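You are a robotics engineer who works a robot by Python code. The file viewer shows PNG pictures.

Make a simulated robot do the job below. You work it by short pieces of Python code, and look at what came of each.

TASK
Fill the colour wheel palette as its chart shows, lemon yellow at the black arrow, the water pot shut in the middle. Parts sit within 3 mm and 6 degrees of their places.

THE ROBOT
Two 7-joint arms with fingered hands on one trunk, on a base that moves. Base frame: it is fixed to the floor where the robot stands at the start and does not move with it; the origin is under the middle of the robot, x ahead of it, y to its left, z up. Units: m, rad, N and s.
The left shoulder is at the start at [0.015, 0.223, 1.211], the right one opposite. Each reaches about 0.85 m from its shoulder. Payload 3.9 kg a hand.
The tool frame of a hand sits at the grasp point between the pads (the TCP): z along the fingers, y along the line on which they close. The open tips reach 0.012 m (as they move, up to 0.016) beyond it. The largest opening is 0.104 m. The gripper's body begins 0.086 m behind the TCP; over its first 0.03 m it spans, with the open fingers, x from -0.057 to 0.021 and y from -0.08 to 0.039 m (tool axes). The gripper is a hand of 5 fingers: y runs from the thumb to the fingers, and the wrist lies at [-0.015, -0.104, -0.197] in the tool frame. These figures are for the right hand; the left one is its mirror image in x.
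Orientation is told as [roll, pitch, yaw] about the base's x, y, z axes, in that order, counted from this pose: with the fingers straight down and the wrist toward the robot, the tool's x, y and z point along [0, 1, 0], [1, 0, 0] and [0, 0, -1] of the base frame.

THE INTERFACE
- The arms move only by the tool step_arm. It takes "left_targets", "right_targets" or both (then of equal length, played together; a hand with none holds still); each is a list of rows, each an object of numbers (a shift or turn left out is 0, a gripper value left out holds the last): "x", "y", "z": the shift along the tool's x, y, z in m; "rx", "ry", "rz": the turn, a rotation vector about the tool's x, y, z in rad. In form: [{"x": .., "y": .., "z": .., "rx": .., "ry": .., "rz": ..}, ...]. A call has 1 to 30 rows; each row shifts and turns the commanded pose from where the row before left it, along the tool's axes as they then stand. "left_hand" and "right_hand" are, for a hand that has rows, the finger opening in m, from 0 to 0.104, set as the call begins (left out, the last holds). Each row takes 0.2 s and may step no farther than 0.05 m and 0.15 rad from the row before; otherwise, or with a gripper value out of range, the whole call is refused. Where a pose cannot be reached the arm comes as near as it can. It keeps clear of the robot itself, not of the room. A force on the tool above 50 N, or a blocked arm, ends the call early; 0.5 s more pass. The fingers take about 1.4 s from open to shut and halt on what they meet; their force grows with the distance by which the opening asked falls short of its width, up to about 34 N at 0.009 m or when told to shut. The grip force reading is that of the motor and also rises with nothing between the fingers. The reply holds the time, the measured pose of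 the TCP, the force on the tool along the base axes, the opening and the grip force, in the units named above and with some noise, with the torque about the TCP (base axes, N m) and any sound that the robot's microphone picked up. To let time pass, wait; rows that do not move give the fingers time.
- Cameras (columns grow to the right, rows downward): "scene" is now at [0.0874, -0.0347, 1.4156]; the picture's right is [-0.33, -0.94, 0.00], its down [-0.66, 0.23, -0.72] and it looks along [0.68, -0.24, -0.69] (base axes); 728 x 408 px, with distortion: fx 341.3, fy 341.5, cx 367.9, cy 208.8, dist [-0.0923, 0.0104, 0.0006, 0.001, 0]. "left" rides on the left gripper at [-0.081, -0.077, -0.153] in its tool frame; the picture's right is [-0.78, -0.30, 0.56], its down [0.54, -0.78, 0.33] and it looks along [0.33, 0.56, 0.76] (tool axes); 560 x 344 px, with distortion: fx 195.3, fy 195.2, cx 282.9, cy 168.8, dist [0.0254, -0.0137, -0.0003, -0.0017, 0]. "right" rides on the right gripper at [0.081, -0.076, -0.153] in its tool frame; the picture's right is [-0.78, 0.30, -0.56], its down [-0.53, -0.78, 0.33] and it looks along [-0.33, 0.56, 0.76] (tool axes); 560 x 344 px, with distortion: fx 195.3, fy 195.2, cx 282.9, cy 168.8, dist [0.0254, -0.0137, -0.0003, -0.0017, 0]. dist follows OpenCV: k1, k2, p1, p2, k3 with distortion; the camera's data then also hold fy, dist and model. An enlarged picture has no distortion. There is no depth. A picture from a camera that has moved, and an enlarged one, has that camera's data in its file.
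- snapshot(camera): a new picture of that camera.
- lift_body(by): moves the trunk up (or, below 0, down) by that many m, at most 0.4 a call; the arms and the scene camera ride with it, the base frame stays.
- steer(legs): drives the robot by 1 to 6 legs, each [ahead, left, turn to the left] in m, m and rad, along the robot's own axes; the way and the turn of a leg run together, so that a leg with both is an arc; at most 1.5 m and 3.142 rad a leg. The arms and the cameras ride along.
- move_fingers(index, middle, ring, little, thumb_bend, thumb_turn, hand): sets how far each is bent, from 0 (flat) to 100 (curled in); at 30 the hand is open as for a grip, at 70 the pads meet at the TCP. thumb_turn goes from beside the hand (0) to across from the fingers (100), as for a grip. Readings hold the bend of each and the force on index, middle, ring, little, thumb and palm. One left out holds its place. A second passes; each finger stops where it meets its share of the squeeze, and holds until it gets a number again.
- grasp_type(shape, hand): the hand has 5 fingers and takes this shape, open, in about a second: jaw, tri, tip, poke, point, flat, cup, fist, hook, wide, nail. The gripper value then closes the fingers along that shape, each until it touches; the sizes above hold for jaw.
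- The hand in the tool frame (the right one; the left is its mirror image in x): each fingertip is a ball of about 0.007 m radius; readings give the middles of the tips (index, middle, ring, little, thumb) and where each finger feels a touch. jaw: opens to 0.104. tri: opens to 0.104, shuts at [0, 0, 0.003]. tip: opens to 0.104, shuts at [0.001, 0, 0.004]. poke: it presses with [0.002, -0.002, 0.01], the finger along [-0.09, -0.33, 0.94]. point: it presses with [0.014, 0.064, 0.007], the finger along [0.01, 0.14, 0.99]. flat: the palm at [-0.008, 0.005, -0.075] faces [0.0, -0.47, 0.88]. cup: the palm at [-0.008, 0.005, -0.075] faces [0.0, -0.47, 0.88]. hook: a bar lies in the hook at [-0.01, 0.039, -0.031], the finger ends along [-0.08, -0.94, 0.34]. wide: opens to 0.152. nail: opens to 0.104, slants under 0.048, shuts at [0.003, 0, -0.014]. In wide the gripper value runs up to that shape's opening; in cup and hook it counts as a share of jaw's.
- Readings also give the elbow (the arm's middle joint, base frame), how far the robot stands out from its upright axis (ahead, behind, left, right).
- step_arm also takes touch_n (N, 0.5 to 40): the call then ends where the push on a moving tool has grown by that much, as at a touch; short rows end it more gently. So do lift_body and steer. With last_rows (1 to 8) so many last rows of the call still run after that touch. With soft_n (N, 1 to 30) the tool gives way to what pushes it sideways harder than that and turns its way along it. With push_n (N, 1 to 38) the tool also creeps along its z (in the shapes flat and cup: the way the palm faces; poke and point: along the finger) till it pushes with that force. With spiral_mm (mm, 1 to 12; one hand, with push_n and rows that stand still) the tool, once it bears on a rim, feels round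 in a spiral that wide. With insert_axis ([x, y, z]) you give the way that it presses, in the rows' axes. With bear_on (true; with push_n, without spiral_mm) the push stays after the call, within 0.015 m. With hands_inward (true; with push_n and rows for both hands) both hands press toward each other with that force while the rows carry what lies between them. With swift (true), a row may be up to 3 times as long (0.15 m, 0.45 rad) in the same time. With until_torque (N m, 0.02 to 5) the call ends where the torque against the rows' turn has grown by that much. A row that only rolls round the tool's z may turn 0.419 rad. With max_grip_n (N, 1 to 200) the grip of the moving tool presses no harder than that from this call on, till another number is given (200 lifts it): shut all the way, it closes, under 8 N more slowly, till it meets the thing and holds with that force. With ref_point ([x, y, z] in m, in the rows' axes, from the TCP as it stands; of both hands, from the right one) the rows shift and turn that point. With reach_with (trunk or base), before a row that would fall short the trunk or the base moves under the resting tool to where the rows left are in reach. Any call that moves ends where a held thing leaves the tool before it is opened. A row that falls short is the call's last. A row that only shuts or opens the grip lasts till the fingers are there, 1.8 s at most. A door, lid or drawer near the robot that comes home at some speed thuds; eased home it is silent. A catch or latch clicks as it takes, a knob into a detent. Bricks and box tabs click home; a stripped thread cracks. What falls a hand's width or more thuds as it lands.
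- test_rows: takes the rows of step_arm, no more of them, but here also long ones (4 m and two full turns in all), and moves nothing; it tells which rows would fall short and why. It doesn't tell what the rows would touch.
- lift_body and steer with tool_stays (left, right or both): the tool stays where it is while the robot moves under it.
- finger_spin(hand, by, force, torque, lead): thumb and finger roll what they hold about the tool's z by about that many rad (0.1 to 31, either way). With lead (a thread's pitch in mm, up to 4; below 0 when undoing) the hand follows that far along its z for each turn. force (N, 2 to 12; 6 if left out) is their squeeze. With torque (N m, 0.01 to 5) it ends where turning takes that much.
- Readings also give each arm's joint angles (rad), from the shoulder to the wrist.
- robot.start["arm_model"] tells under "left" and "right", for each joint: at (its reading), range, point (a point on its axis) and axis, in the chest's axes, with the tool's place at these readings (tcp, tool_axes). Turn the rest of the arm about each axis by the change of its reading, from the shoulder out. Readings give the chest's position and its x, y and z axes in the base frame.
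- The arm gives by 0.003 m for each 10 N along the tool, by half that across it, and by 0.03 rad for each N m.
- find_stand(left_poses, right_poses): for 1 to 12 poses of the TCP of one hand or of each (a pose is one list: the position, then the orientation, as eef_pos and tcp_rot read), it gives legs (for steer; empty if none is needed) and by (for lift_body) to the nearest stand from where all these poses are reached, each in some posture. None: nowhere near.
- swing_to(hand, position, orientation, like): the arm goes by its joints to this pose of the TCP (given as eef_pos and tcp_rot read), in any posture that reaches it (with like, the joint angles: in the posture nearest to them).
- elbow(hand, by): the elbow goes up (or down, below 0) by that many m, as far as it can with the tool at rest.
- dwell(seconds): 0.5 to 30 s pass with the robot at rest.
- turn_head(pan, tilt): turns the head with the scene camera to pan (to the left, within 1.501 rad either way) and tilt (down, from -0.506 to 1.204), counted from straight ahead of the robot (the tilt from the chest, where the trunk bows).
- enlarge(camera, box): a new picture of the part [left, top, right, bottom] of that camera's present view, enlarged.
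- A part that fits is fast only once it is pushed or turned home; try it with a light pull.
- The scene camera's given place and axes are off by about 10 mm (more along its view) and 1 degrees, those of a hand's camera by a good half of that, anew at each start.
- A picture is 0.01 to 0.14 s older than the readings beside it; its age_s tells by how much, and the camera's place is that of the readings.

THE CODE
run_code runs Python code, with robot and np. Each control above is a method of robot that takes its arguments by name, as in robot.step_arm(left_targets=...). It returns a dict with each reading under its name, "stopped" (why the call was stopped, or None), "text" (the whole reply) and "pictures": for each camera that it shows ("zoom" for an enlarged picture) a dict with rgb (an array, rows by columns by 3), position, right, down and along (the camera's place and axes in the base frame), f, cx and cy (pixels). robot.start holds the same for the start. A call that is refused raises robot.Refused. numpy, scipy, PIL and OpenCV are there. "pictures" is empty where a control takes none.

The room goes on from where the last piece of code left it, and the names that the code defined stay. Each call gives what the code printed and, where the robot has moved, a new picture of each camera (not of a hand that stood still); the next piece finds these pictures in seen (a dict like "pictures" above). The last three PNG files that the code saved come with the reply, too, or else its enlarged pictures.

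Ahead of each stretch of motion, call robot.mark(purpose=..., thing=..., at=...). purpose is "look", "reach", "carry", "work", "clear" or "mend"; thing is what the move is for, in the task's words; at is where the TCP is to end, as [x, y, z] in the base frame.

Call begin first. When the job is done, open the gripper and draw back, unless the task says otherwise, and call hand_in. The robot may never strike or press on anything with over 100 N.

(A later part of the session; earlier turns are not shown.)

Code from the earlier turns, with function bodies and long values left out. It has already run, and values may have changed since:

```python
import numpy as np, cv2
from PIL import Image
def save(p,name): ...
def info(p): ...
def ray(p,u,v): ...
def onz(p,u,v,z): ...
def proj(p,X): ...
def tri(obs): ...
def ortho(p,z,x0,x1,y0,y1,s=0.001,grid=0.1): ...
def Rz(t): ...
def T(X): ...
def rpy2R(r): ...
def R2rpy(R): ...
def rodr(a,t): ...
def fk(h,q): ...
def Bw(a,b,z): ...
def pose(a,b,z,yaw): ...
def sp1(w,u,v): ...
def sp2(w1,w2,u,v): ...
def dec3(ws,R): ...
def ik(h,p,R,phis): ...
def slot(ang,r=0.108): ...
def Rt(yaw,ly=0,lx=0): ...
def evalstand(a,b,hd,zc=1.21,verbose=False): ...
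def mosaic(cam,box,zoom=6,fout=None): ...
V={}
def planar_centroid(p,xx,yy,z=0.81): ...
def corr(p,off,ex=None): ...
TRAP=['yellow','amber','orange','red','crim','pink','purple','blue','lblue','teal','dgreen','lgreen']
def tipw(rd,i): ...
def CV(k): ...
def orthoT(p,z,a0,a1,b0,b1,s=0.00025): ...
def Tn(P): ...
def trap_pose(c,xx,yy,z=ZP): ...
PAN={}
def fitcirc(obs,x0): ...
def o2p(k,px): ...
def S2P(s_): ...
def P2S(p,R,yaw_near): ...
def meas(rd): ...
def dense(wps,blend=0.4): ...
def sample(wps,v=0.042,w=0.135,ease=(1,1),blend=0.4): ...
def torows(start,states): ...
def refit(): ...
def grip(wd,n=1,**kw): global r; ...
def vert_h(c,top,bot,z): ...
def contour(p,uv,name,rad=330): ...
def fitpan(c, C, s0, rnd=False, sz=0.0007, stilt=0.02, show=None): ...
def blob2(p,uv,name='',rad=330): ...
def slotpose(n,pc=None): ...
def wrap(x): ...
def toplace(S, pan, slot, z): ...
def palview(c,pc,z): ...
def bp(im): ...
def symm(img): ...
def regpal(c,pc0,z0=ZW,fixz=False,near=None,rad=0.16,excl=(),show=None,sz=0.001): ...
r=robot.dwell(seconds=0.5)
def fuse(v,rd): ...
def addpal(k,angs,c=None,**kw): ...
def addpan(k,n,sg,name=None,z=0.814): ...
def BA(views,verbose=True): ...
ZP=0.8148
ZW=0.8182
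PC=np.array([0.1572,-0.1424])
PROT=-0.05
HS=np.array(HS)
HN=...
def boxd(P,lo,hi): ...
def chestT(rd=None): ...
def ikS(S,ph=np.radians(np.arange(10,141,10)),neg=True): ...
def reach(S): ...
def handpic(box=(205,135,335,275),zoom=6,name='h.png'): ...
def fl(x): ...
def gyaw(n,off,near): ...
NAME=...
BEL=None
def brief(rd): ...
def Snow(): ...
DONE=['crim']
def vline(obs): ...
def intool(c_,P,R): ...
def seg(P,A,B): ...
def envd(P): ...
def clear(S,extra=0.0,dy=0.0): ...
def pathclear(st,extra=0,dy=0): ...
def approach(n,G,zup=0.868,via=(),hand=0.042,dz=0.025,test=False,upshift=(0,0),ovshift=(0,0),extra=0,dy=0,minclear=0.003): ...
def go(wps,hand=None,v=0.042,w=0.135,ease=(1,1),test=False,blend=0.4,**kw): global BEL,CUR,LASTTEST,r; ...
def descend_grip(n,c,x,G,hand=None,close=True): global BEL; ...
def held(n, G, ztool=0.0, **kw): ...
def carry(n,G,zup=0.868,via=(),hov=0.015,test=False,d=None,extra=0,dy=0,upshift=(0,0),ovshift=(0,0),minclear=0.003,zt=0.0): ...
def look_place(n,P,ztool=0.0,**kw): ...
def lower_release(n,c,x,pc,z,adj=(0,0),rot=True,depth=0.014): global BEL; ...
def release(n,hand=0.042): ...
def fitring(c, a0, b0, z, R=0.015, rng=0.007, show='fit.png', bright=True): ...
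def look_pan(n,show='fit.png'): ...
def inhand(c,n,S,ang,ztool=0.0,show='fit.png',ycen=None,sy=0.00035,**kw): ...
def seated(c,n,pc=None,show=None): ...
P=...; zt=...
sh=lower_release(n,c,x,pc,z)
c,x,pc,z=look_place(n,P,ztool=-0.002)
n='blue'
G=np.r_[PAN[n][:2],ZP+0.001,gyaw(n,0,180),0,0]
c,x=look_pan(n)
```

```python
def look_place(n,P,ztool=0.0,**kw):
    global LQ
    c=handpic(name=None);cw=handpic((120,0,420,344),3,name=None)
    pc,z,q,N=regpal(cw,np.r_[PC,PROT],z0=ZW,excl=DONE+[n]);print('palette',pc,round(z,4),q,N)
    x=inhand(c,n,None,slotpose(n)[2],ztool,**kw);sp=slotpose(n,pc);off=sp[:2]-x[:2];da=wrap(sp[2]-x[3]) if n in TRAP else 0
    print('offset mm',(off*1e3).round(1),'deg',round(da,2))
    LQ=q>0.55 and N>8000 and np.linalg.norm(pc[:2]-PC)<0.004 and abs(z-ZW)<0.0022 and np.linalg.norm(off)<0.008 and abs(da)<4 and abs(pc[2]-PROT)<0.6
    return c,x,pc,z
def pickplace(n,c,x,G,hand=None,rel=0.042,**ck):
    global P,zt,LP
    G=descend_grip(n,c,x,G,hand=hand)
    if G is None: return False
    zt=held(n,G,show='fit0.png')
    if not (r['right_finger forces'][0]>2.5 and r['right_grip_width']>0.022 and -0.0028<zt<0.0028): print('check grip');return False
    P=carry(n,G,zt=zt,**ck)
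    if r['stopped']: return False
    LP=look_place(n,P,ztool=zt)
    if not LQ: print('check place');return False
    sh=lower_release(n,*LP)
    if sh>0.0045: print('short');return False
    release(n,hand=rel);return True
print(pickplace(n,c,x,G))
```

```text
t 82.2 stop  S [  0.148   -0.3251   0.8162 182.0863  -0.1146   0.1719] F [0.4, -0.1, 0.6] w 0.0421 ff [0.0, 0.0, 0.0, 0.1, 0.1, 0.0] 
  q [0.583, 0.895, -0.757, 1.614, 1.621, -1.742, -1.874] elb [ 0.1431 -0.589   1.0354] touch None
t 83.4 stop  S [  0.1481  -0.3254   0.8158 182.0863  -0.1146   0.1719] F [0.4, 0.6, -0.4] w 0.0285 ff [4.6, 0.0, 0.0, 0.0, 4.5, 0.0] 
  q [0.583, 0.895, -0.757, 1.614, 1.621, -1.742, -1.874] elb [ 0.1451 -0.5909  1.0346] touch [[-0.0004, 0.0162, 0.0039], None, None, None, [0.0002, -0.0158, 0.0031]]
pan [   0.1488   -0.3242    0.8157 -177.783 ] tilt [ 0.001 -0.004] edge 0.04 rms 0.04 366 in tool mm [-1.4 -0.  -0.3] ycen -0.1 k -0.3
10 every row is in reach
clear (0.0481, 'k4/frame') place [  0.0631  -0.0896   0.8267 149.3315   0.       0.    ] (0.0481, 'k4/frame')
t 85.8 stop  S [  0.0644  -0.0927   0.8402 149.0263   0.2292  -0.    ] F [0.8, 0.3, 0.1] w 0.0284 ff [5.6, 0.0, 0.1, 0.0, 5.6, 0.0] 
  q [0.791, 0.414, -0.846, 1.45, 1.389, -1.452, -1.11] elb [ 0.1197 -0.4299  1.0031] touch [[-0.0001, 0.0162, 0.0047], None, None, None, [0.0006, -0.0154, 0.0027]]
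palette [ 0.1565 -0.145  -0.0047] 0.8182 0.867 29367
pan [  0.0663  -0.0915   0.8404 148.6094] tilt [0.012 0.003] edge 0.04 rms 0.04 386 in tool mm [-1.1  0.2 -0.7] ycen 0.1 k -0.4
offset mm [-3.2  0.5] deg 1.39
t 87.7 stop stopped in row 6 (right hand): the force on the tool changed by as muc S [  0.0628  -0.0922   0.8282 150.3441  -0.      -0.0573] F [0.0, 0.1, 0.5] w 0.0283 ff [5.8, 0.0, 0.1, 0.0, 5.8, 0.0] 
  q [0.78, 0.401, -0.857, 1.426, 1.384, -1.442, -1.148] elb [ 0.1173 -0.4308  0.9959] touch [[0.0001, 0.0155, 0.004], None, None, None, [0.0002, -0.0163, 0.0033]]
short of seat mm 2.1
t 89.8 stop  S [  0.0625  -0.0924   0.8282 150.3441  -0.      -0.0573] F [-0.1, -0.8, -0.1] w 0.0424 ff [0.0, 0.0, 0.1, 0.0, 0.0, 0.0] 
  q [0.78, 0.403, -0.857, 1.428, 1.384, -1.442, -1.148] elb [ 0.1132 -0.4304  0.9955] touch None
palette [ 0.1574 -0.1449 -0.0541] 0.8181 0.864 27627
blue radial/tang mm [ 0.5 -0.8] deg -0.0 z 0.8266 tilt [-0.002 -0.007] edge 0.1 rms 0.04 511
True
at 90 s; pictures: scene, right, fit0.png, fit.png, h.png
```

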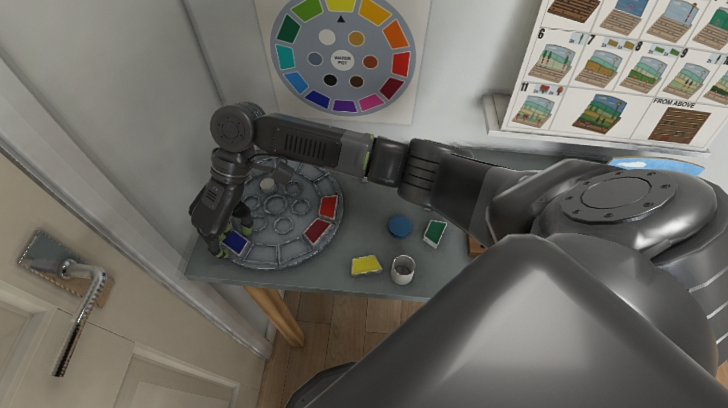

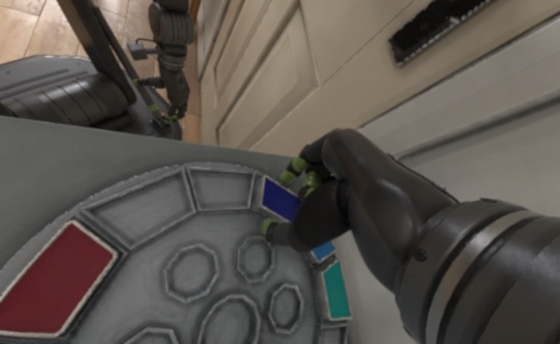

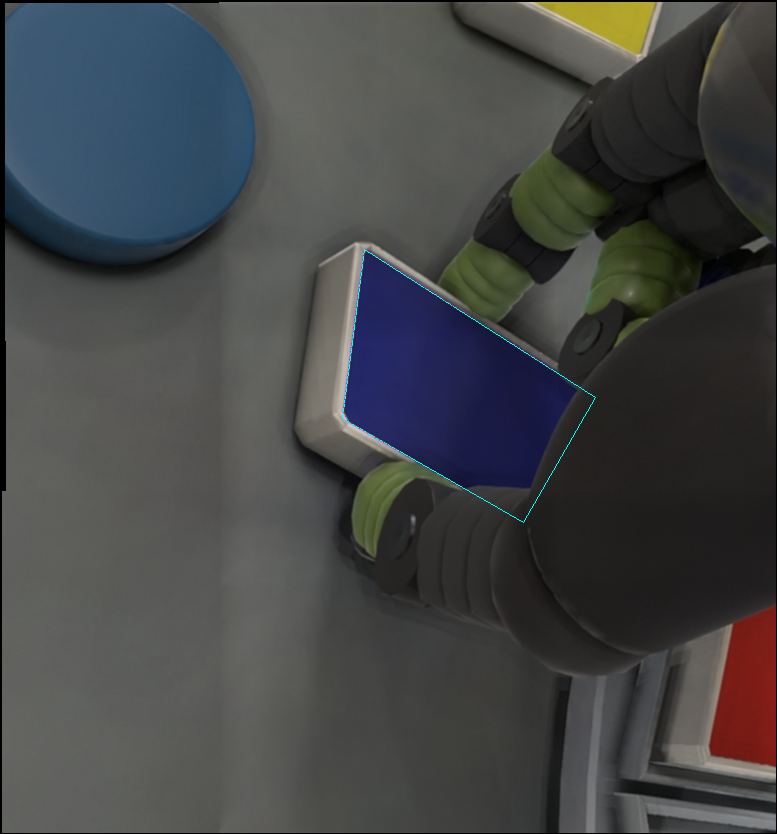

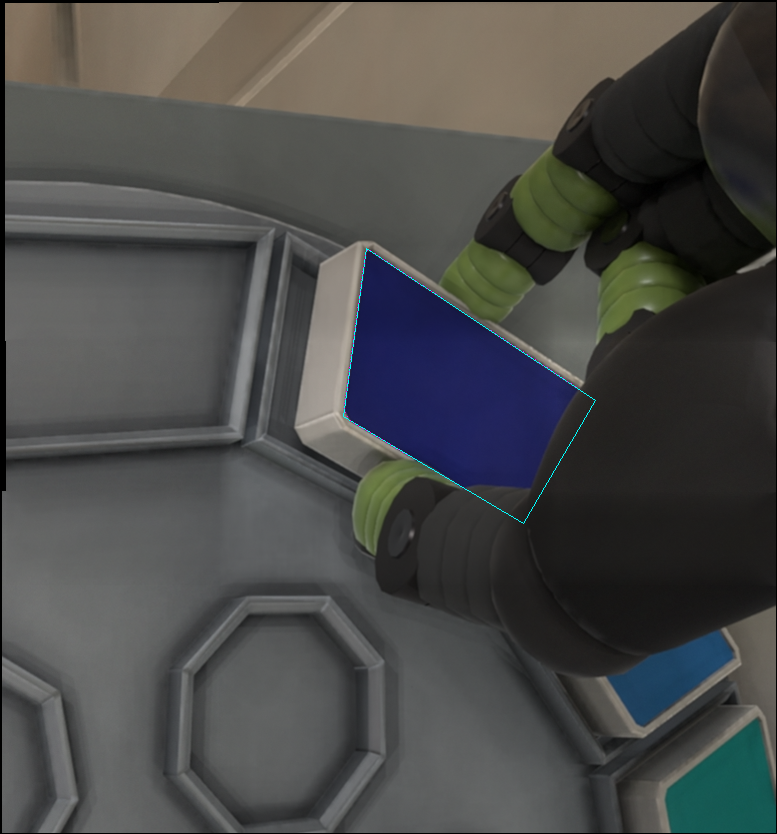

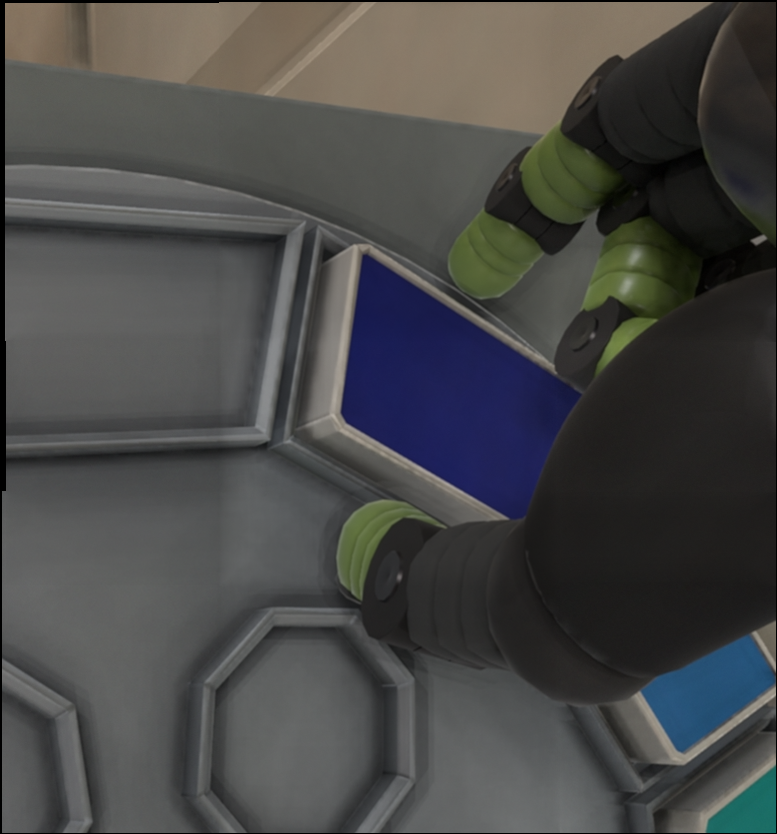

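```python
n='dgreen';G=np.r_[PAN[n][:2],ZP+0.001,gyaw(n,0,240),0,0]
approach(n,G,hand=None)
c,x=look_pan(n)
```

```text
17 every row is in reach
clear (0.0328, 'itip/pot') at grasp (0.0464, 'p4/pot') reach 0.34
t 94.5 stop  S [  0.1269  -0.465    0.8443 247.9868   0.      -0.3438] F [-0.1, 0.0, -0.1] w 0.0424 ff [0.0, 0.0, 0.1, 0.1, 0.1, 0.0] 
  q [0.944, 1.237, -1.426, 2.084, 1.45, -1.857, -2.653] elb [ 0.1652 -0.6454  1.1375] touch None
dgreen seen [   0.1298   -0.463     0.8148 -112.1932] vs map [ 2.1 -0.9] edge -0.02 rms 0.05 556 tcp [ 0.1274 -0.4645  0.843 ]
at 94 s; pictures: scene, right, fit.png
```

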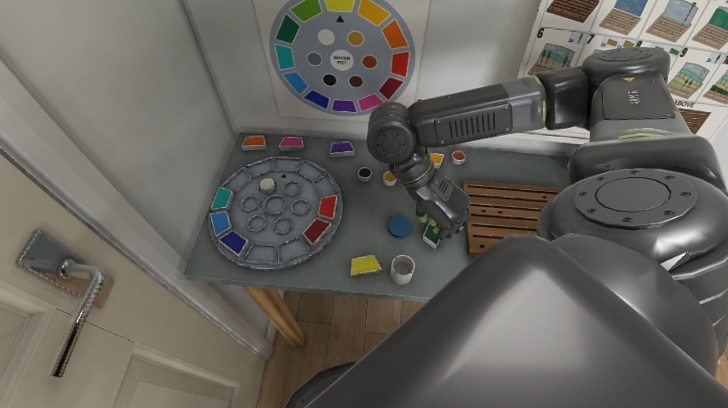

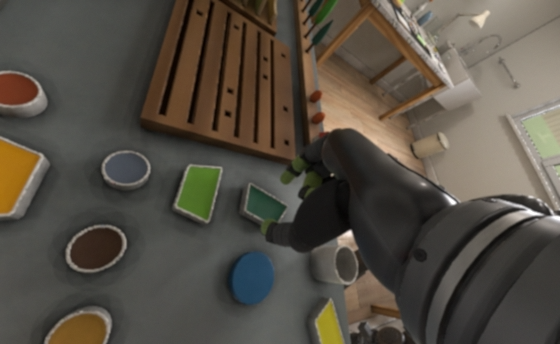

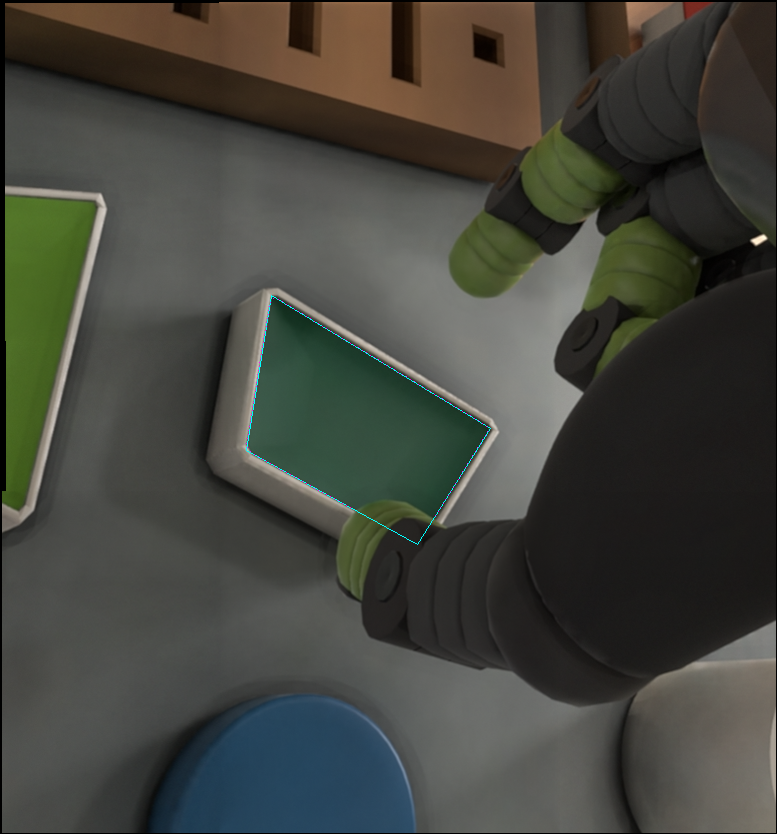

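```python
def descend_grip(n,c,x,G,hand=None,close=True):
    global BEL
    t=T(c['tcp']);BEL=np.r_[t[:2]-(x[:2]-PAN[n][:2]),0.85*t[2]+0.15*BEL[2]]
    G=G.copy()
    if n in TRAP: G[3]+=wrap(x[3]-PAN[n][2]);PAN[n][2]=x[3]
    a1=G.copy();a1[2]=G[2]+0.016
    go([a1,G],v=0.008,touch_n=3,hand=hand)
    if r['stopped']: print('STOPPED');return None
    if close: grip(0.0,max_grip_n=6)
    return G
_sample=sample
def sample(wps,v=0.042,w=0.135,ease=(1,1),blend=0.4):
    st=_sample(wps,v,w,ease,blend)
    return st if len(st)<=30 else _sample(wps,0.048,0.147,ease,blend)
print(pickplace(n,c,x,G,ovshift=(0,-0.005)))
```

```text
t 96.1 stop  S [  0.1292  -0.463    0.8165 247.9291  -0.0573  -0.3438] F [0.1, -0.1, 0.2] w 0.0424 ff [0.1, 0.1, 0.1, 0.0, 0.1, 0.0] 
  q [0.902, 1.199, -1.449, 2.023, 1.401, -1.808, -2.674] elb [ 0.1642 -0.6374  1.1249] touch None
t 97.7 stop  S [  0.1293  -0.463    0.8167 247.9868  -0.      -0.3438] F [0.0, 0.3, 0.5] w 0.0291 ff [5.4, 0.1, 0.0, 0.0, 5.4, 0.0] 
  q [0.904, 1.199, -1.449, 2.023, 1.401, -1.808, -2.674] elb [ 0.1642 -0.6374  1.1249] touch [[-0.0008, 0.015, 0.0037], None, None, None, [0.0, -0.0166, 0.0025]]
pan [   0.1303   -0.461     0.815  -112.6859] tilt [-0.024  0.005] edge -0.07 rms 0.05 375 in tool mm [ 0.1 -1.3  1.3] ycen -1.1 k 1.3
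28 every row is in reach
clear (0.0271, 'pip/left') place [ 0.212  -0.0479  0.8283 60.4427  0.      0.    ] (0.0271, 'pip/left')
t 104.4 stop  S [ 0.2146 -0.0482  0.8459 60.2738 -0.1719 -0.4584] F [0.5, 1.4, -0.2] w 0.0291 ff [5.4, 0.0, 0.0, 0.1, 5.4, 0.0] 
  q [1.047, 0.59, -1.276, 1.482, 0.726, -0.976, 0.7] elb [ 0.1692 -0.4472  1.0701] touch [[0.0003, 0.015, 0.0045], None, None, None, [0.0, -0.0171, 0.0031]]
palette [ 0.1563 -0.1439  0.0607] 0.8177 0.858 22910
pan [ 0.2136 -0.0499  0.8451 60.4215] tilt [-0.003 -0.003] edge 0.01 rms 0.05 348 in tool mm [ 0.5 -1.1  0.9] ycen -1.1 k -0.3
offset mm [-3.4 -0.5] deg -0.36
t 106.5 stop stopped in row 6 (right hand): the force on the tool changed by as muc S [ 0.2117 -0.0485  0.828  59.8152 -0.2292 -0.4011] F [0.0, 0.4, 0.4] w 0.0291 ff [5.5, 0.0, 0.1, 0.0, 5.8, 0.0] 
  q [1.016, 0.578, -1.279, 1.463, 0.688, -0.951, 0.721] elb [ 0.1653 -0.4484  1.0628] touch [[-0.0001, 0.0149, 0.0045], None, None, None, [0.0006, -0.0168, 0.0035]]
short of seat mm 0.8
t 108.1 stop  S [ 0.2116 -0.0483  0.8276 59.8152 -0.2292 -0.4011] F [0.9, -0.8, 0.2] w 0.0424 ff [0.0, 0.0, 0.1, 0.0, 0.1, 0.0] 
  q [1.014, 0.576, -1.279, 1.461, 0.688, -0.951, 0.721] elb [ 0.1656 -0.4486  1.0612] touch None
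palette [ 0.1562 -0.1426  0.0955] 0.8179 0.838 21617
dgreen radial/tang mm [ 1. -1.] deg -0.7 z 0.8266 tilt [-0.011  0.002] edge 0.11 rms 0.05 560
True
at 108 s; pictures: scene, right, fit0.png, fit.png, h.png
```

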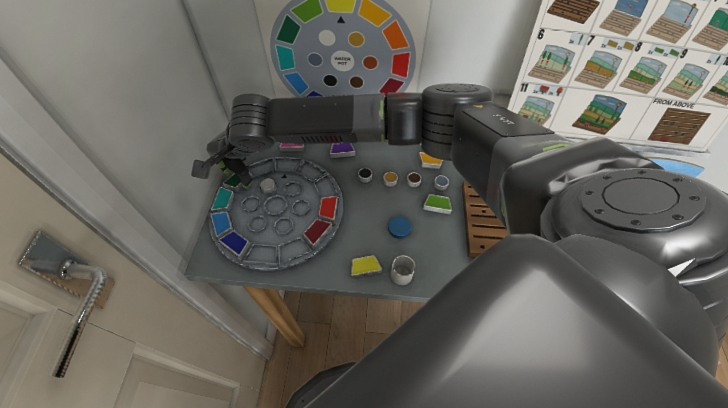

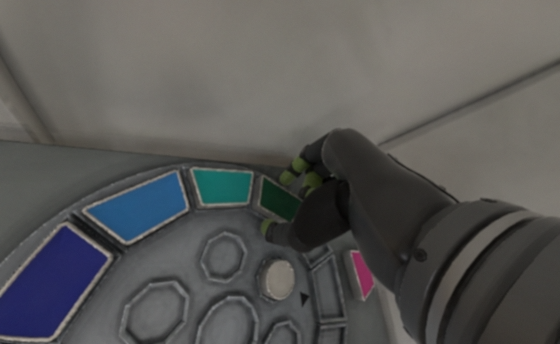

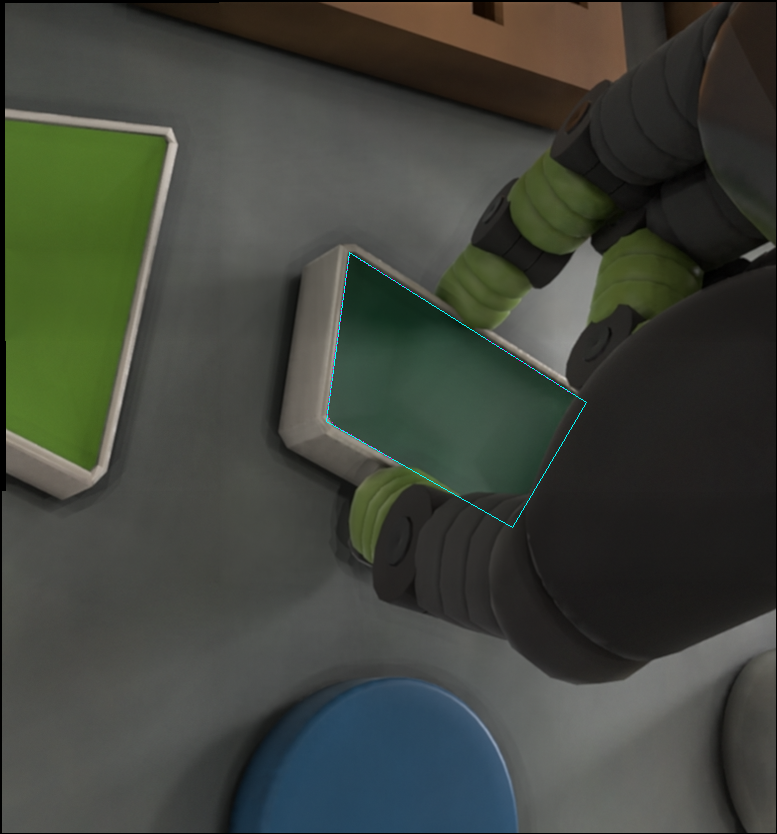

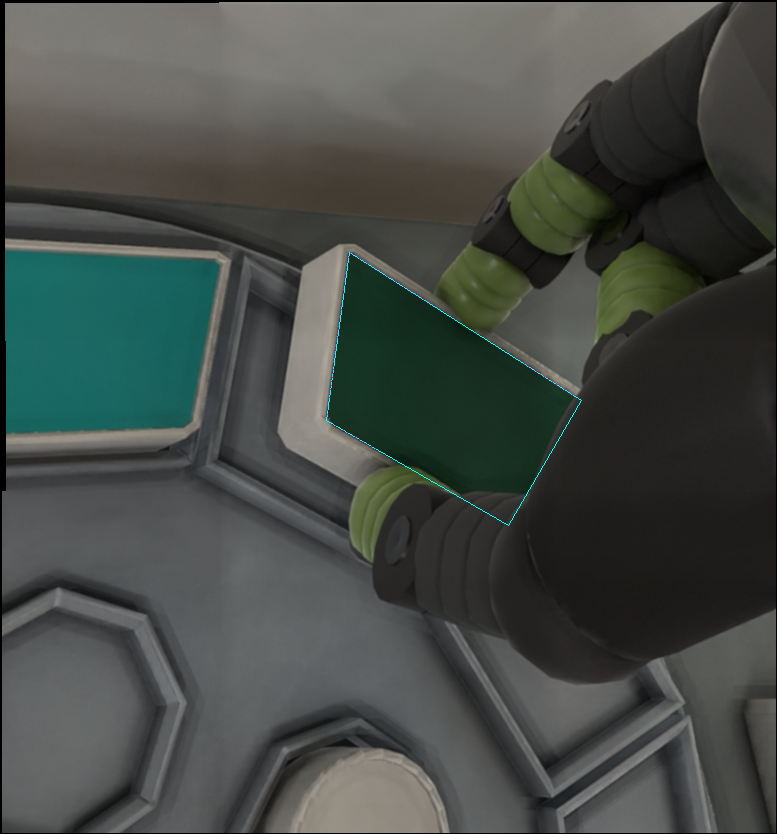

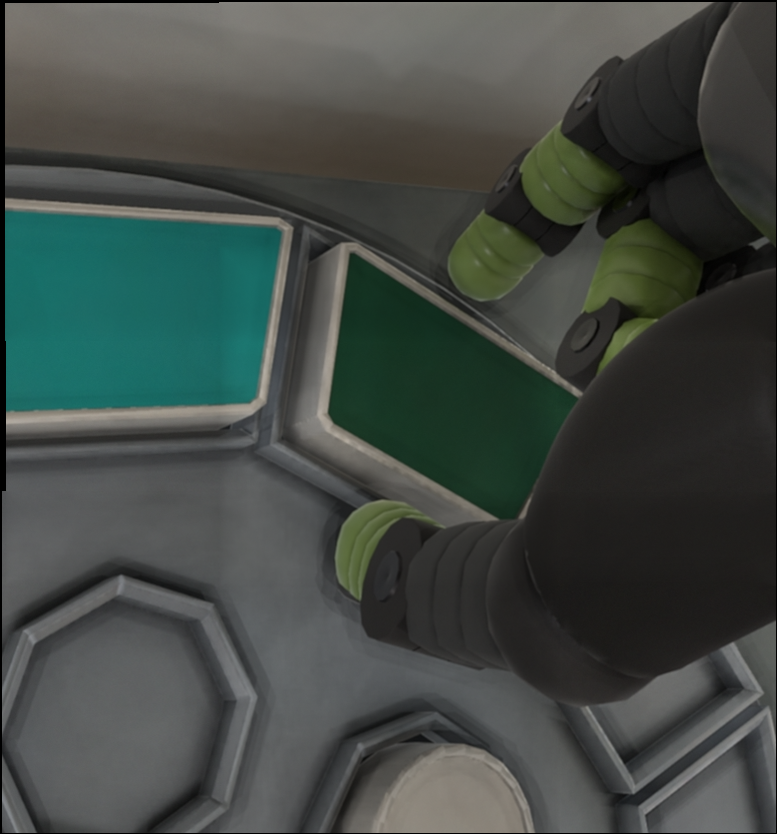

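```python
n='black';G=np.r_[PAN[n][:2],ZP+0.001,55,0,0]
approach(n,G,hand=None,upshift=(0,-0.002))
c,x=look_pan(n)
if np.linalg.norm(x[:2]-PAN[n][:2])<0.004: print(pickplace(n,c,x,G,d=5,zup=0.864,rel=0.041))
```

```text
10 every row is in reach
clear (0.0283, 'pip/left') at grasp (0.0591, 'k4/back') reach 0.62
t 110.5 stop  S [ 0.2569 -0.3175  0.8419 55.1197  0.2292 -0.2865] F [-0.4, 0.8, -0.2] w 0.0419 ff [0.0, 0.1, 0.0, 0.0, 0.0, 0.0] 
  q [0.759, 1.365, -1.222, 1.96, 0.796, -0.653, 0.721] elb [ 0.1478 -0.6869  1.1519] touch None
black seen [ 0.2583 -0.3167  0.8148] vs map [-1.1 -1.3] score 51.0 tcp [ 0.2572 -0.3176  0.8413]
t 112.2 stop  S [ 0.2605 -0.3166  0.8156 55.1188 -0.0573  0.2292] F [0.0, -1.0, -0.4] w 0.0419 ff [0.0, 0.0, 0.0, 0.0, 0.0, 0.0] 
  q [0.723, 1.321, -1.234, 1.901, 0.742, -0.621, 0.737] elb [ 0.1505 -0.6773  1.1405] touch None
t 113.8 stop  S [ 0.2605 -0.3166  0.8157 55.1188 -0.0573  0.2292] F [-0.1, 0.9, 0.1] w 0.0283 ff [5.1, 0.1, 0.0, 0.0, 5.2, 0.1] 
  q [0.723, 1.321, -1.234, 1.901, 0.742, -0.621, 0.738] elb [ 0.1505 -0.6773  1.1405] touch [[0.0012, 0.0143, 0.0045], None, None, None, [-0.0001, -0.0164, 0.0034]]
round [ 0.2579 -0.3166  0.8164] score 44.1 in tool mm [ 2.3 -1.2 -1.1] ycen -1.4 k -1.1
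10 every row is in reach
clear (0.059, 'k4/back') place [ 0.1148 -0.1165  0.8259 60.      0.      0.    ] (0.0958, 'pip/left')
t 116.2 stop  S [ 0.1167 -0.1155  0.8398 59.7595  0.     -0.1146] F [0.5, -0.8, -0.8] w 0.0269 ff [5.1, 0.1, 0.0, 0.0, 5.2, 0.0] 
  q [0.883, 0.716, -1.274, 1.936, 0.497, -1.176, 0.981] elb [ 0.1622 -0.5031  1.0475] touch [[0.0013, 0.0138, 0.0035], None, None, None, [0.0011, -0.016, 0.0029]]
palette [ 0.1563 -0.1426 -0.0729] 0.8183 0.709 41089
round [ 0.1143 -0.1155  0.8396] score 33.4 in tool mm [ 2.3 -0.7  0.7] ycen -0.5 k 1.8
offset mm [-2.9 -1.1] deg 0
t 118.8 stop stopped in row 5 (right hand): the force on the tool changed by as muc S [ 0.1132 -0.1168  0.829  59.7595 -0.     -0.1146] F [-0.3, -0.2, 2.6] w 0.0245 ff [7.0, 0.0, 0.0, 0.0, 5.2, 0.1] 
  q [0.859, 0.709, -1.281, 1.922, 0.466, -1.161, 0.99] elb [ 0.1606 -0.5033  1.041 ] touch [[-0.0004, 0.0148, 0.0055], None, None, None, [-0.0001, -0.0158, 0.0032]]
short of seat mm 1.4
t 120.4 stop  S [ 0.1136 -0.1172  0.8287 59.7595 -0.     -0.1146] F [0.7, -0.4, 0.0] w 0.0406 ff [0.0, 0.0, 0.0, 0.0, 0.0, 0.0] 
  q [0.859, 0.71, -1.281, 1.922, 0.468, -1.159, 0.988] elb [ 0.1619 -0.5048  1.0433] touch None
palette [ 0.1561 -0.1432 -0.0108] 0.8183 0.648 42650
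black off mm [ 0.5 -0.2] score 49.4
True
at 120 s; pictures: scene, right, fit0.png, fit.png, h.png
```

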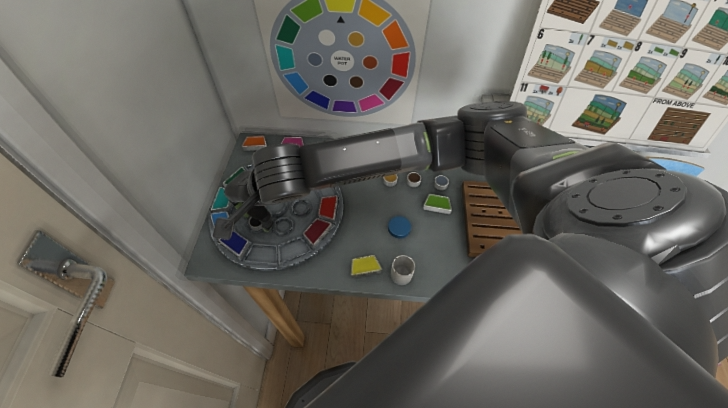

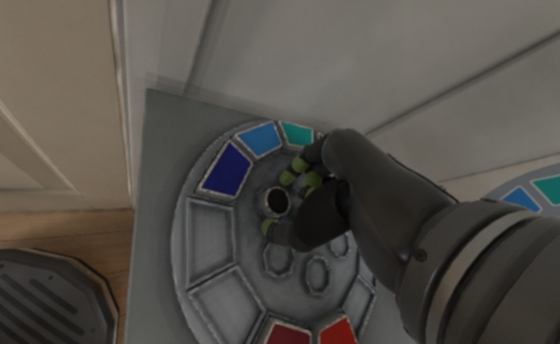

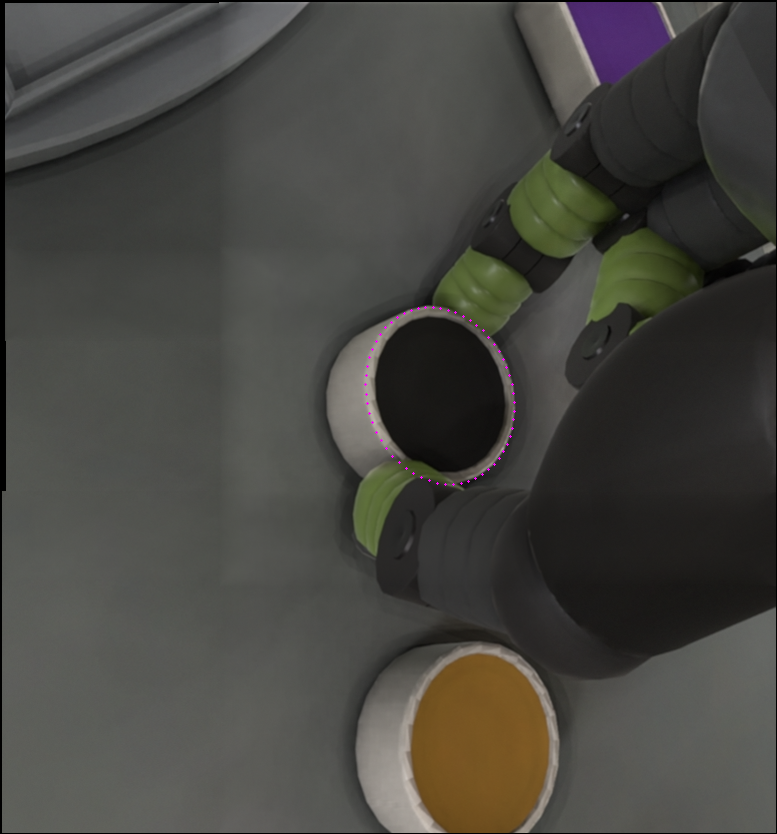

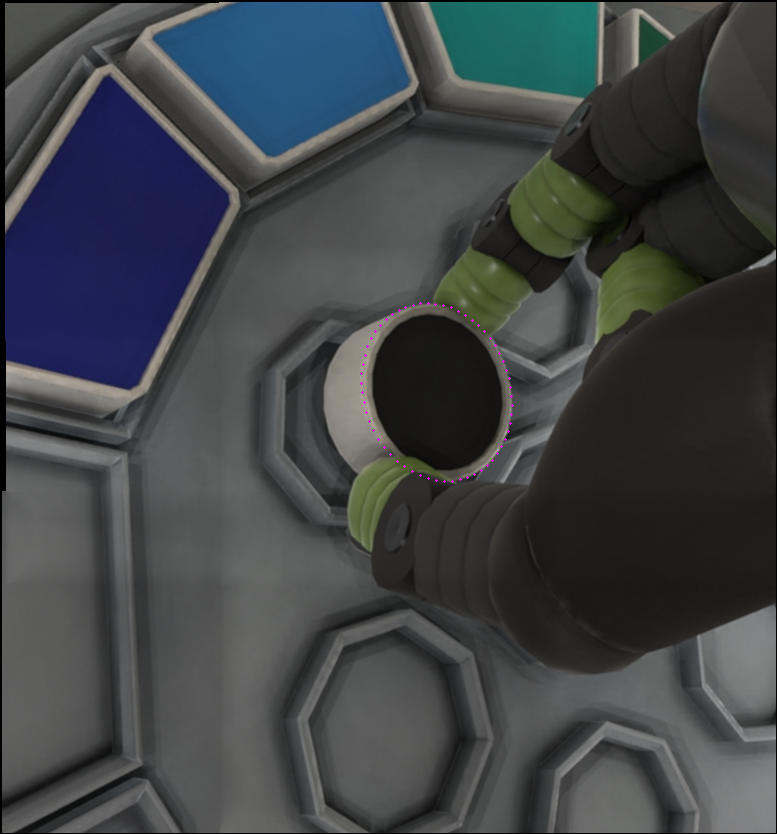

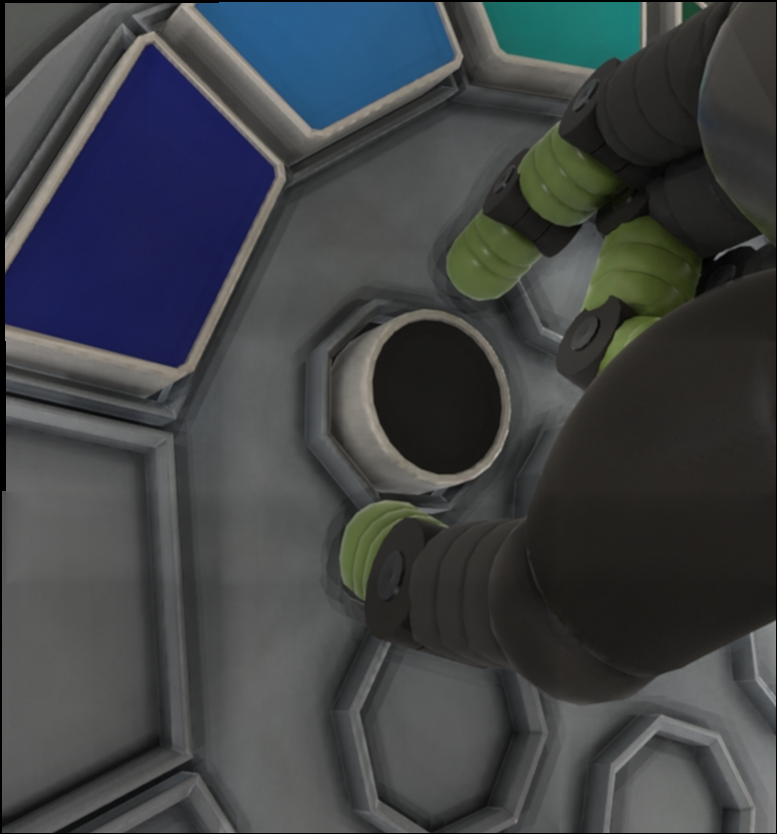

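```python
n='ochre';G=np.r_[PAN[n][:2],ZP+0.001,52,0,0]
approach(n,G,hand=None)
c,x=look_pan(n)
if np.linalg.norm(x[:2]-PAN[n][:2])<0.004: print(pickplace(n,c,x,G,d=5,zup=0.864,rel=0.041))
```

```text
11 every row is in reach
clear (0.0652, 'k4/back') at grasp (0.0652, 'k4/back') reach 0.54
t 123.8 stop  S [ 0.2525 -0.3717  0.8423 52.2531  0.1719  0.2292] F [-0.5, -0.6, 0.6] w 0.0406 ff [0.0, 0.0, 0.0, 0.0, 0.0, 0.1] 
  q [0.661, 1.518, -1.213, 2.026, 0.749, -0.553, 0.808] elb [ 0.1299 -0.7184  1.1867] touch None
ochre seen [ 0.2533 -0.3716  0.8148] vs map [-0.5 -0.8] score 51.1 tcp [ 0.2535 -0.3723  0.8415]
t 125.6 stop  S [ 0.254  -0.3713  0.8166 52.1389 -0.0573 -0.2292] F [0.4, -0.3, 0.4] w 0.0406 ff [0.1, 0.0, 0.1, 0.0, 0.0, 0.1] 
  q [0.618, 1.473, -1.229, 1.981, 0.635, -0.52, 0.885] elb [ 0.131  -0.7075  1.1694] touch None
t 126.8 stop  S [ 0.2542 -0.3716  0.8167 52.1389 -0.0573 -0.2292] F [-0.6, 0.2, 0.1] w 0.0282 ff [4.0, 0.0, 0.0, 0.0, 4.0, 0.1] 
  q [0.618, 1.473, -1.229, 1.981, 0.635, -0.52, 0.885] elb [ 0.1305 -0.7099  1.1738] touch [[-0.0005, 0.0134, 0.0042], None, None, None, [-0.0003, -0.0161, 0.0031]]
round [ 0.2532 -0.3716  0.8157] score 41.2 in tool mm [ 0.6 -1.1  0.8] ycen -0.9 k 0.8
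9 every row is in reach
clear (0.0654, 'k4/back') place [ 0.2033 -0.1679  0.8278 57.      0.      0.    ] (0.115, 'k4/back')
t 129.1 stop  S [ 0.2033 -0.168   0.8428 56.7815 -0.1719  0.4584] F [-0.2, -0.8, -0.6] w 0.0263 ff [4.9, 0.0, 0.1, 0.1, 5.0, 0.0] 
  q [0.883, 0.913, -1.213, 1.866, 0.648, -1.012, 0.838] elb [ 0.1729 -0.5621  1.0788] touch [[-0.0006, 0.0142, 0.0039], None, None, None, [0.0001, -0.0159, 0.0027]]
palette [ 0.1562 -0.1438 -0.1128] 0.8189 0.817 29781
round [ 0.2031 -0.1689  0.8425] score 31.1 in tool mm [-0.1 -0.8  0.2] ycen -0.9 k -0.5
offset mm [-2. -1.] deg 0
t 130.8 stop stopped in row 6 (right hand): the force on the tool changed by as muc S [ 0.2019 -0.1689  0.831  56.7233 -0.1146  0.2292] F [-0.6, 0.0, 0.6] w 0.0265 ff [5.1, 0.0, 0.0, 0.0, 5.1, 0.1] 
  q [0.859, 0.906, -1.216, 1.852, 0.621, -0.991, 0.846] elb [ 0.173  -0.5619  1.071 ] touch [[-0.0002, 0.0142, 0.0045], None, None, None, [-0.0002, -0.0158, 0.0029]]
short of seat mm 3.2
t 132.8 stop  S [ 0.2019 -0.169   0.8315 56.7233 -0.1146  0.2292] F [0.0, 0.1, 0.4] w 0.0412 ff [0.1, 0.1, 0.0, 0.1, 0.0, 0.0] 
  q [0.86, 0.906, -1.216, 1.854, 0.621, -0.993, 0.846] elb [ 0.173  -0.5619  1.071 ] touch None
palette [ 0.1561 -0.1437  0.0065] 0.8184 0.795 28125
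ochre off mm [0.6 0.7] score 41.1
True
at 133 s; pictures: scene, right, fit0.png, fit.png, h.png
```

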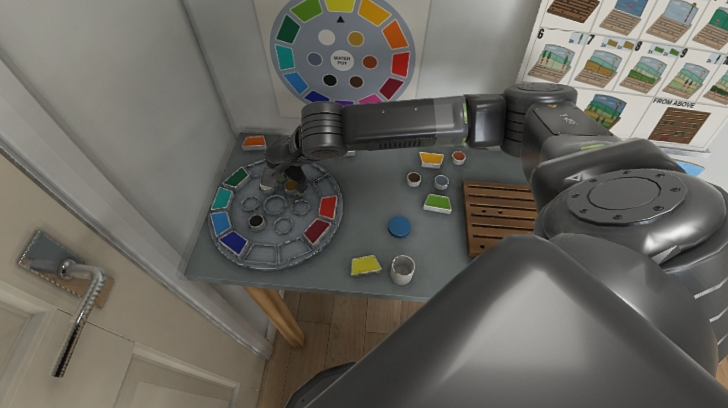

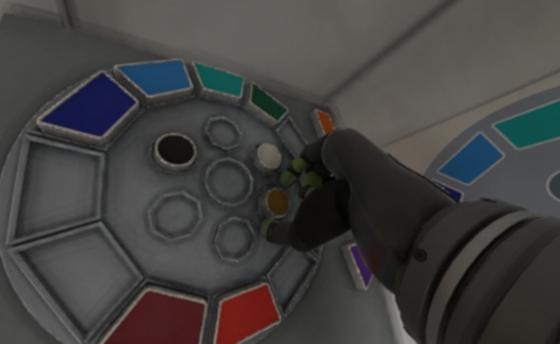

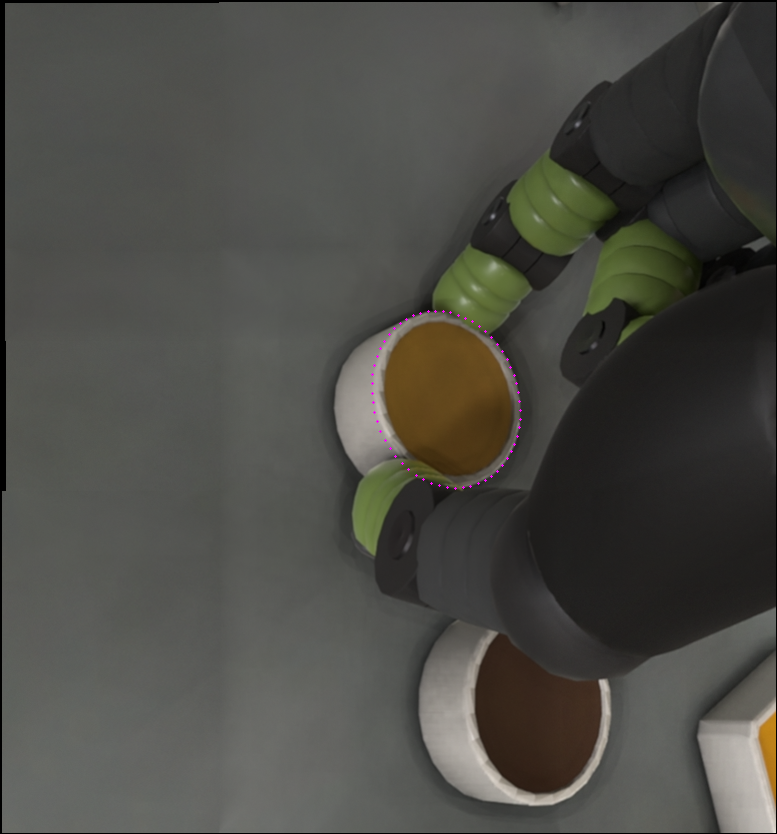

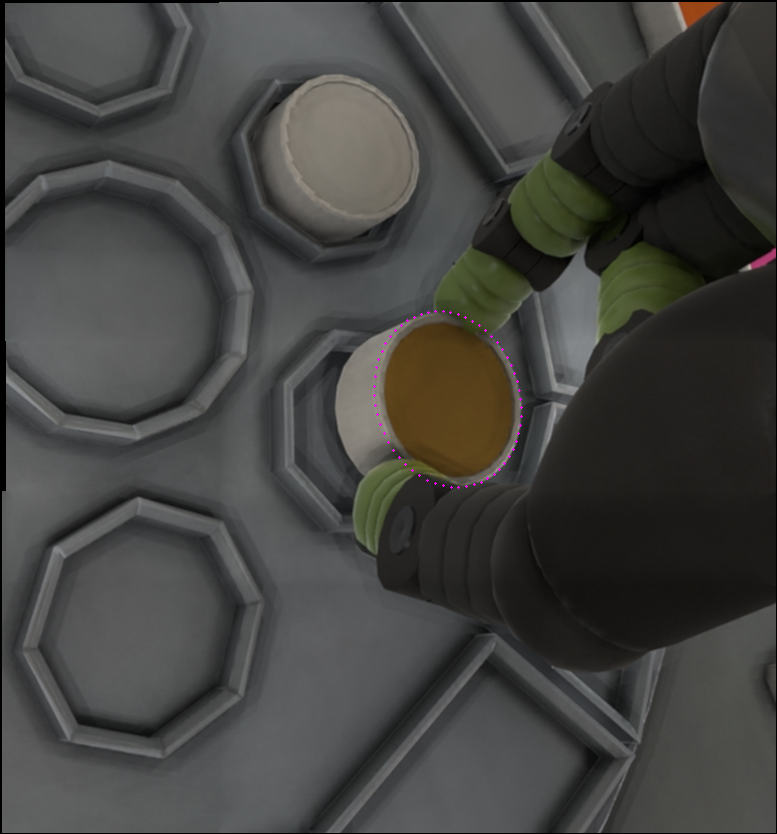

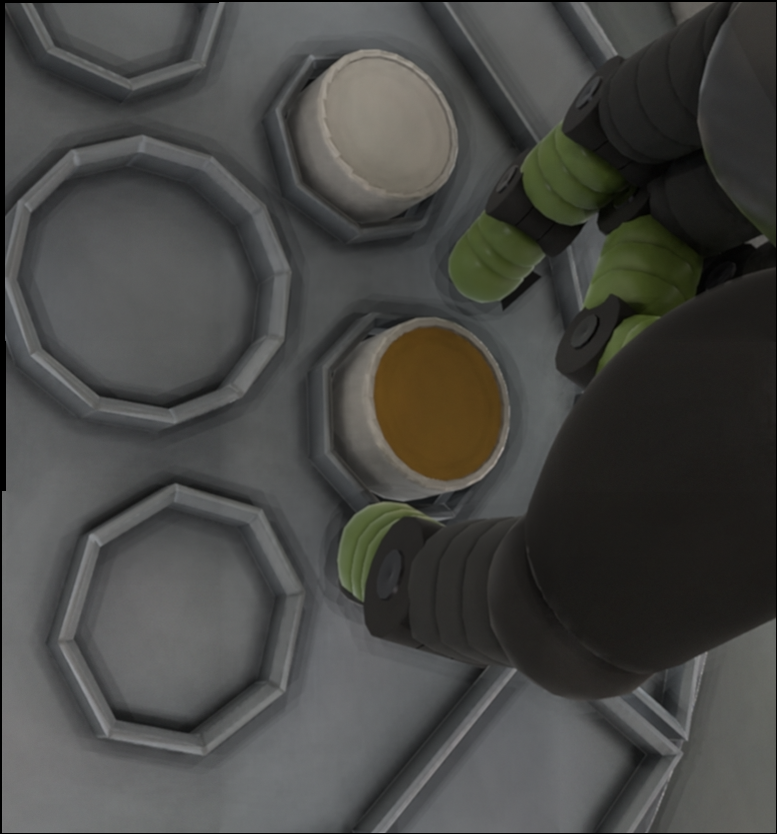

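```python
def mkG(n,dev=0,ly=0,lx=0,back=0.0,side=0.0,near=0,off=180):
    y=gyaw(n,off,near)+dev;u=np.array([np.cos(np.radians(y)),np.sin(np.radians(y))]);v=np.array([-u[1],u[0]])
    G=np.r_[PAN[n][:2]-back*u+side*v,ZP+0.001,y,ly,lx];tip=Rt(*G[3:])@np.array([0,0,0.0036]);G[:2]-=tip[:2];G[2]+=-tip[2]-0.0036;return G
for n,opts in dict(purple=[(0,0,0),(4,-5,-2.5),(6,-8,-2.5)],pink=[(8,-10,-3),(12,-15,-3),(15,-20,-3),(-12,15,-3)],orange=[(0,15,-3),(0,22,-3),(8,10,-3),(12,5,-3),(15,5,-3),(-12,30,-3)]).items():
    for o in opts:
        G=mkG(n,*o,back=0.002);P=toplace(G,PAN[n],slotpose(n),0.828)
        HSs=HS;c1=clear(G);D=envd(G[:3]+HS[:,:3]@Rt(*G[3:]).T)-HS[:,3:4]
        print(n,o,'back',round(D[:,0].min()*1e3,1),HN[D[:,0].argmin()],'left',round(D[:,1].min()*1e3,1),'place',clear(P),'yaw',round(G[3]),round(P[3]),'reach',round(reach(G),2),round(reach(P),2))
```

```text
purple (0, 0, 0) back 6.4 pip left 194.7 place (0.0315, 'cam/handle') yaw 13 0 reach 0.85 0.37
purple (4, -5, -2.5) back 9.9 pip left 190.3 place (0.022, 'cam/handle') yaw 17 4 reach 0.84 0.35
purple (6, -8, -2.5) back 11.1 pip left 186.6 place (0.0208, 'cam/handle') yaw 19 6 reach 0.84 0.34
pink (8, -10, -3) back 2.6 pip left 51.0 place (0.1127, 'cam/handle') yaw 13 38 reach 0.78 0.33
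pink (12, -15, -3) back 4.9 pip left 47.1 place (0.1164, 'cam/handle') yaw 17 42 reach 0.76 0.34
pink (15, -20, -3) back 7.2 pip left 42.7 place (0.1206, 'cam/handle') yaw 20 45 reach 0.73 0.36
pink (-12, 15, -3) back 0.6 pip left 90.8 place (0.1179, 'palm3/pot') yaw -7 18 reach 0.8 0.25
orange (0, 15, -3) back 3.6 pip left 28.8 place (0.0006, 'wrist/back') yaw 8 120 reach 0.91 0.77
orange (0, 22, -3) back 2.9 pip left 51.7 place (-0.0185, 'wrist/back') yaw 8 120 reach 0.97 0.69
orange (8, 10, -3) back 4.5 k4 left 27.5 place (0.005, 'wrist/back') yaw 16 128 reach 0.9 0.78
orange (12, 5, -3) back 3.4 k4 left 20.3 place (0.0134, 'wrist/back') yaw 20 132 reach 0.88 0.8
orange (15, 5, -3) back 1.1 k4 left 26.4 place (0.0101, 'wrist/back') yaw 23 135 reach 0.89 0.8
orange (-12, 30, -3) back 5.2 pip left 58.1 place (-0.026, 'wrist/back') yaw -4 108 reach 0.92 0.69
at 133 s; pictures: none, as the robot has not moved
```

```python
def approach(n,G,zup=0.868,via=(),hand=None,dz=0.025,test=False,upshift=(0,0),ovshift=(0,0),hvshift=(0,0),extra=0,dy=0,minclear=0.003):
    S=Snow();up=S.copy();up[2]=max(zup,S[2]);up[:2]+=upshift;ov=G.copy();ov[2]=zup;ov[:2]+=ovshift;hv=G.copy();hv[2]+=dz;hv[:2]+=hvshift
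    wps=[up]+list(via)+[ov,hv]
    st=go(wps,test=True);pcl=pathclear(st,extra,dy);print('clear',pcl,'at grasp',clear(G,extra,dy),'reach',round(reach(G),2))
    if test: return
    assert pcl[0]>minclear and LASTTEST.startswith('every')
    robot.mark(purpose='reach',thing=NAME[n],at=fl(Bw(*G[:3])));go(wps,hand=hand)
n='purple';G=mkG(n,3,-5,-2.5,back=0.001)
approach(n,G,ovshift=(-0.01,0),hvshift=(-0.002,0))
c,x=look_pan(n)
```

```text
9 every row is in reach
clear (0.0106, 'pip/back') at grasp (0.0086, 'pip/back') reach 0.84
t 134.9 stop  S [ 0.3257 -0.2568  0.8395 15.9153 -4.9813 -2.128 ] F [0.6, -1.0, 0.2] w 0.0412 ff [0.1, 0.0, 0.0, 0.0, 0.0, 0.0] 
  q [0.834, 0.967, -1.115, 1.731, 0.454, -1.307, 1.3] elb [ 0.1713 -0.5791  1.082 ] touch None
purple seen [   0.3287   -0.2559    0.8149 -166.8841] vs map [-0.8  0.2] edge 0.07 rms 0.08 545 tcp [ 0.3256 -0.2569  0.8397]
at 135 s; pictures: scene, right, fit.png
```

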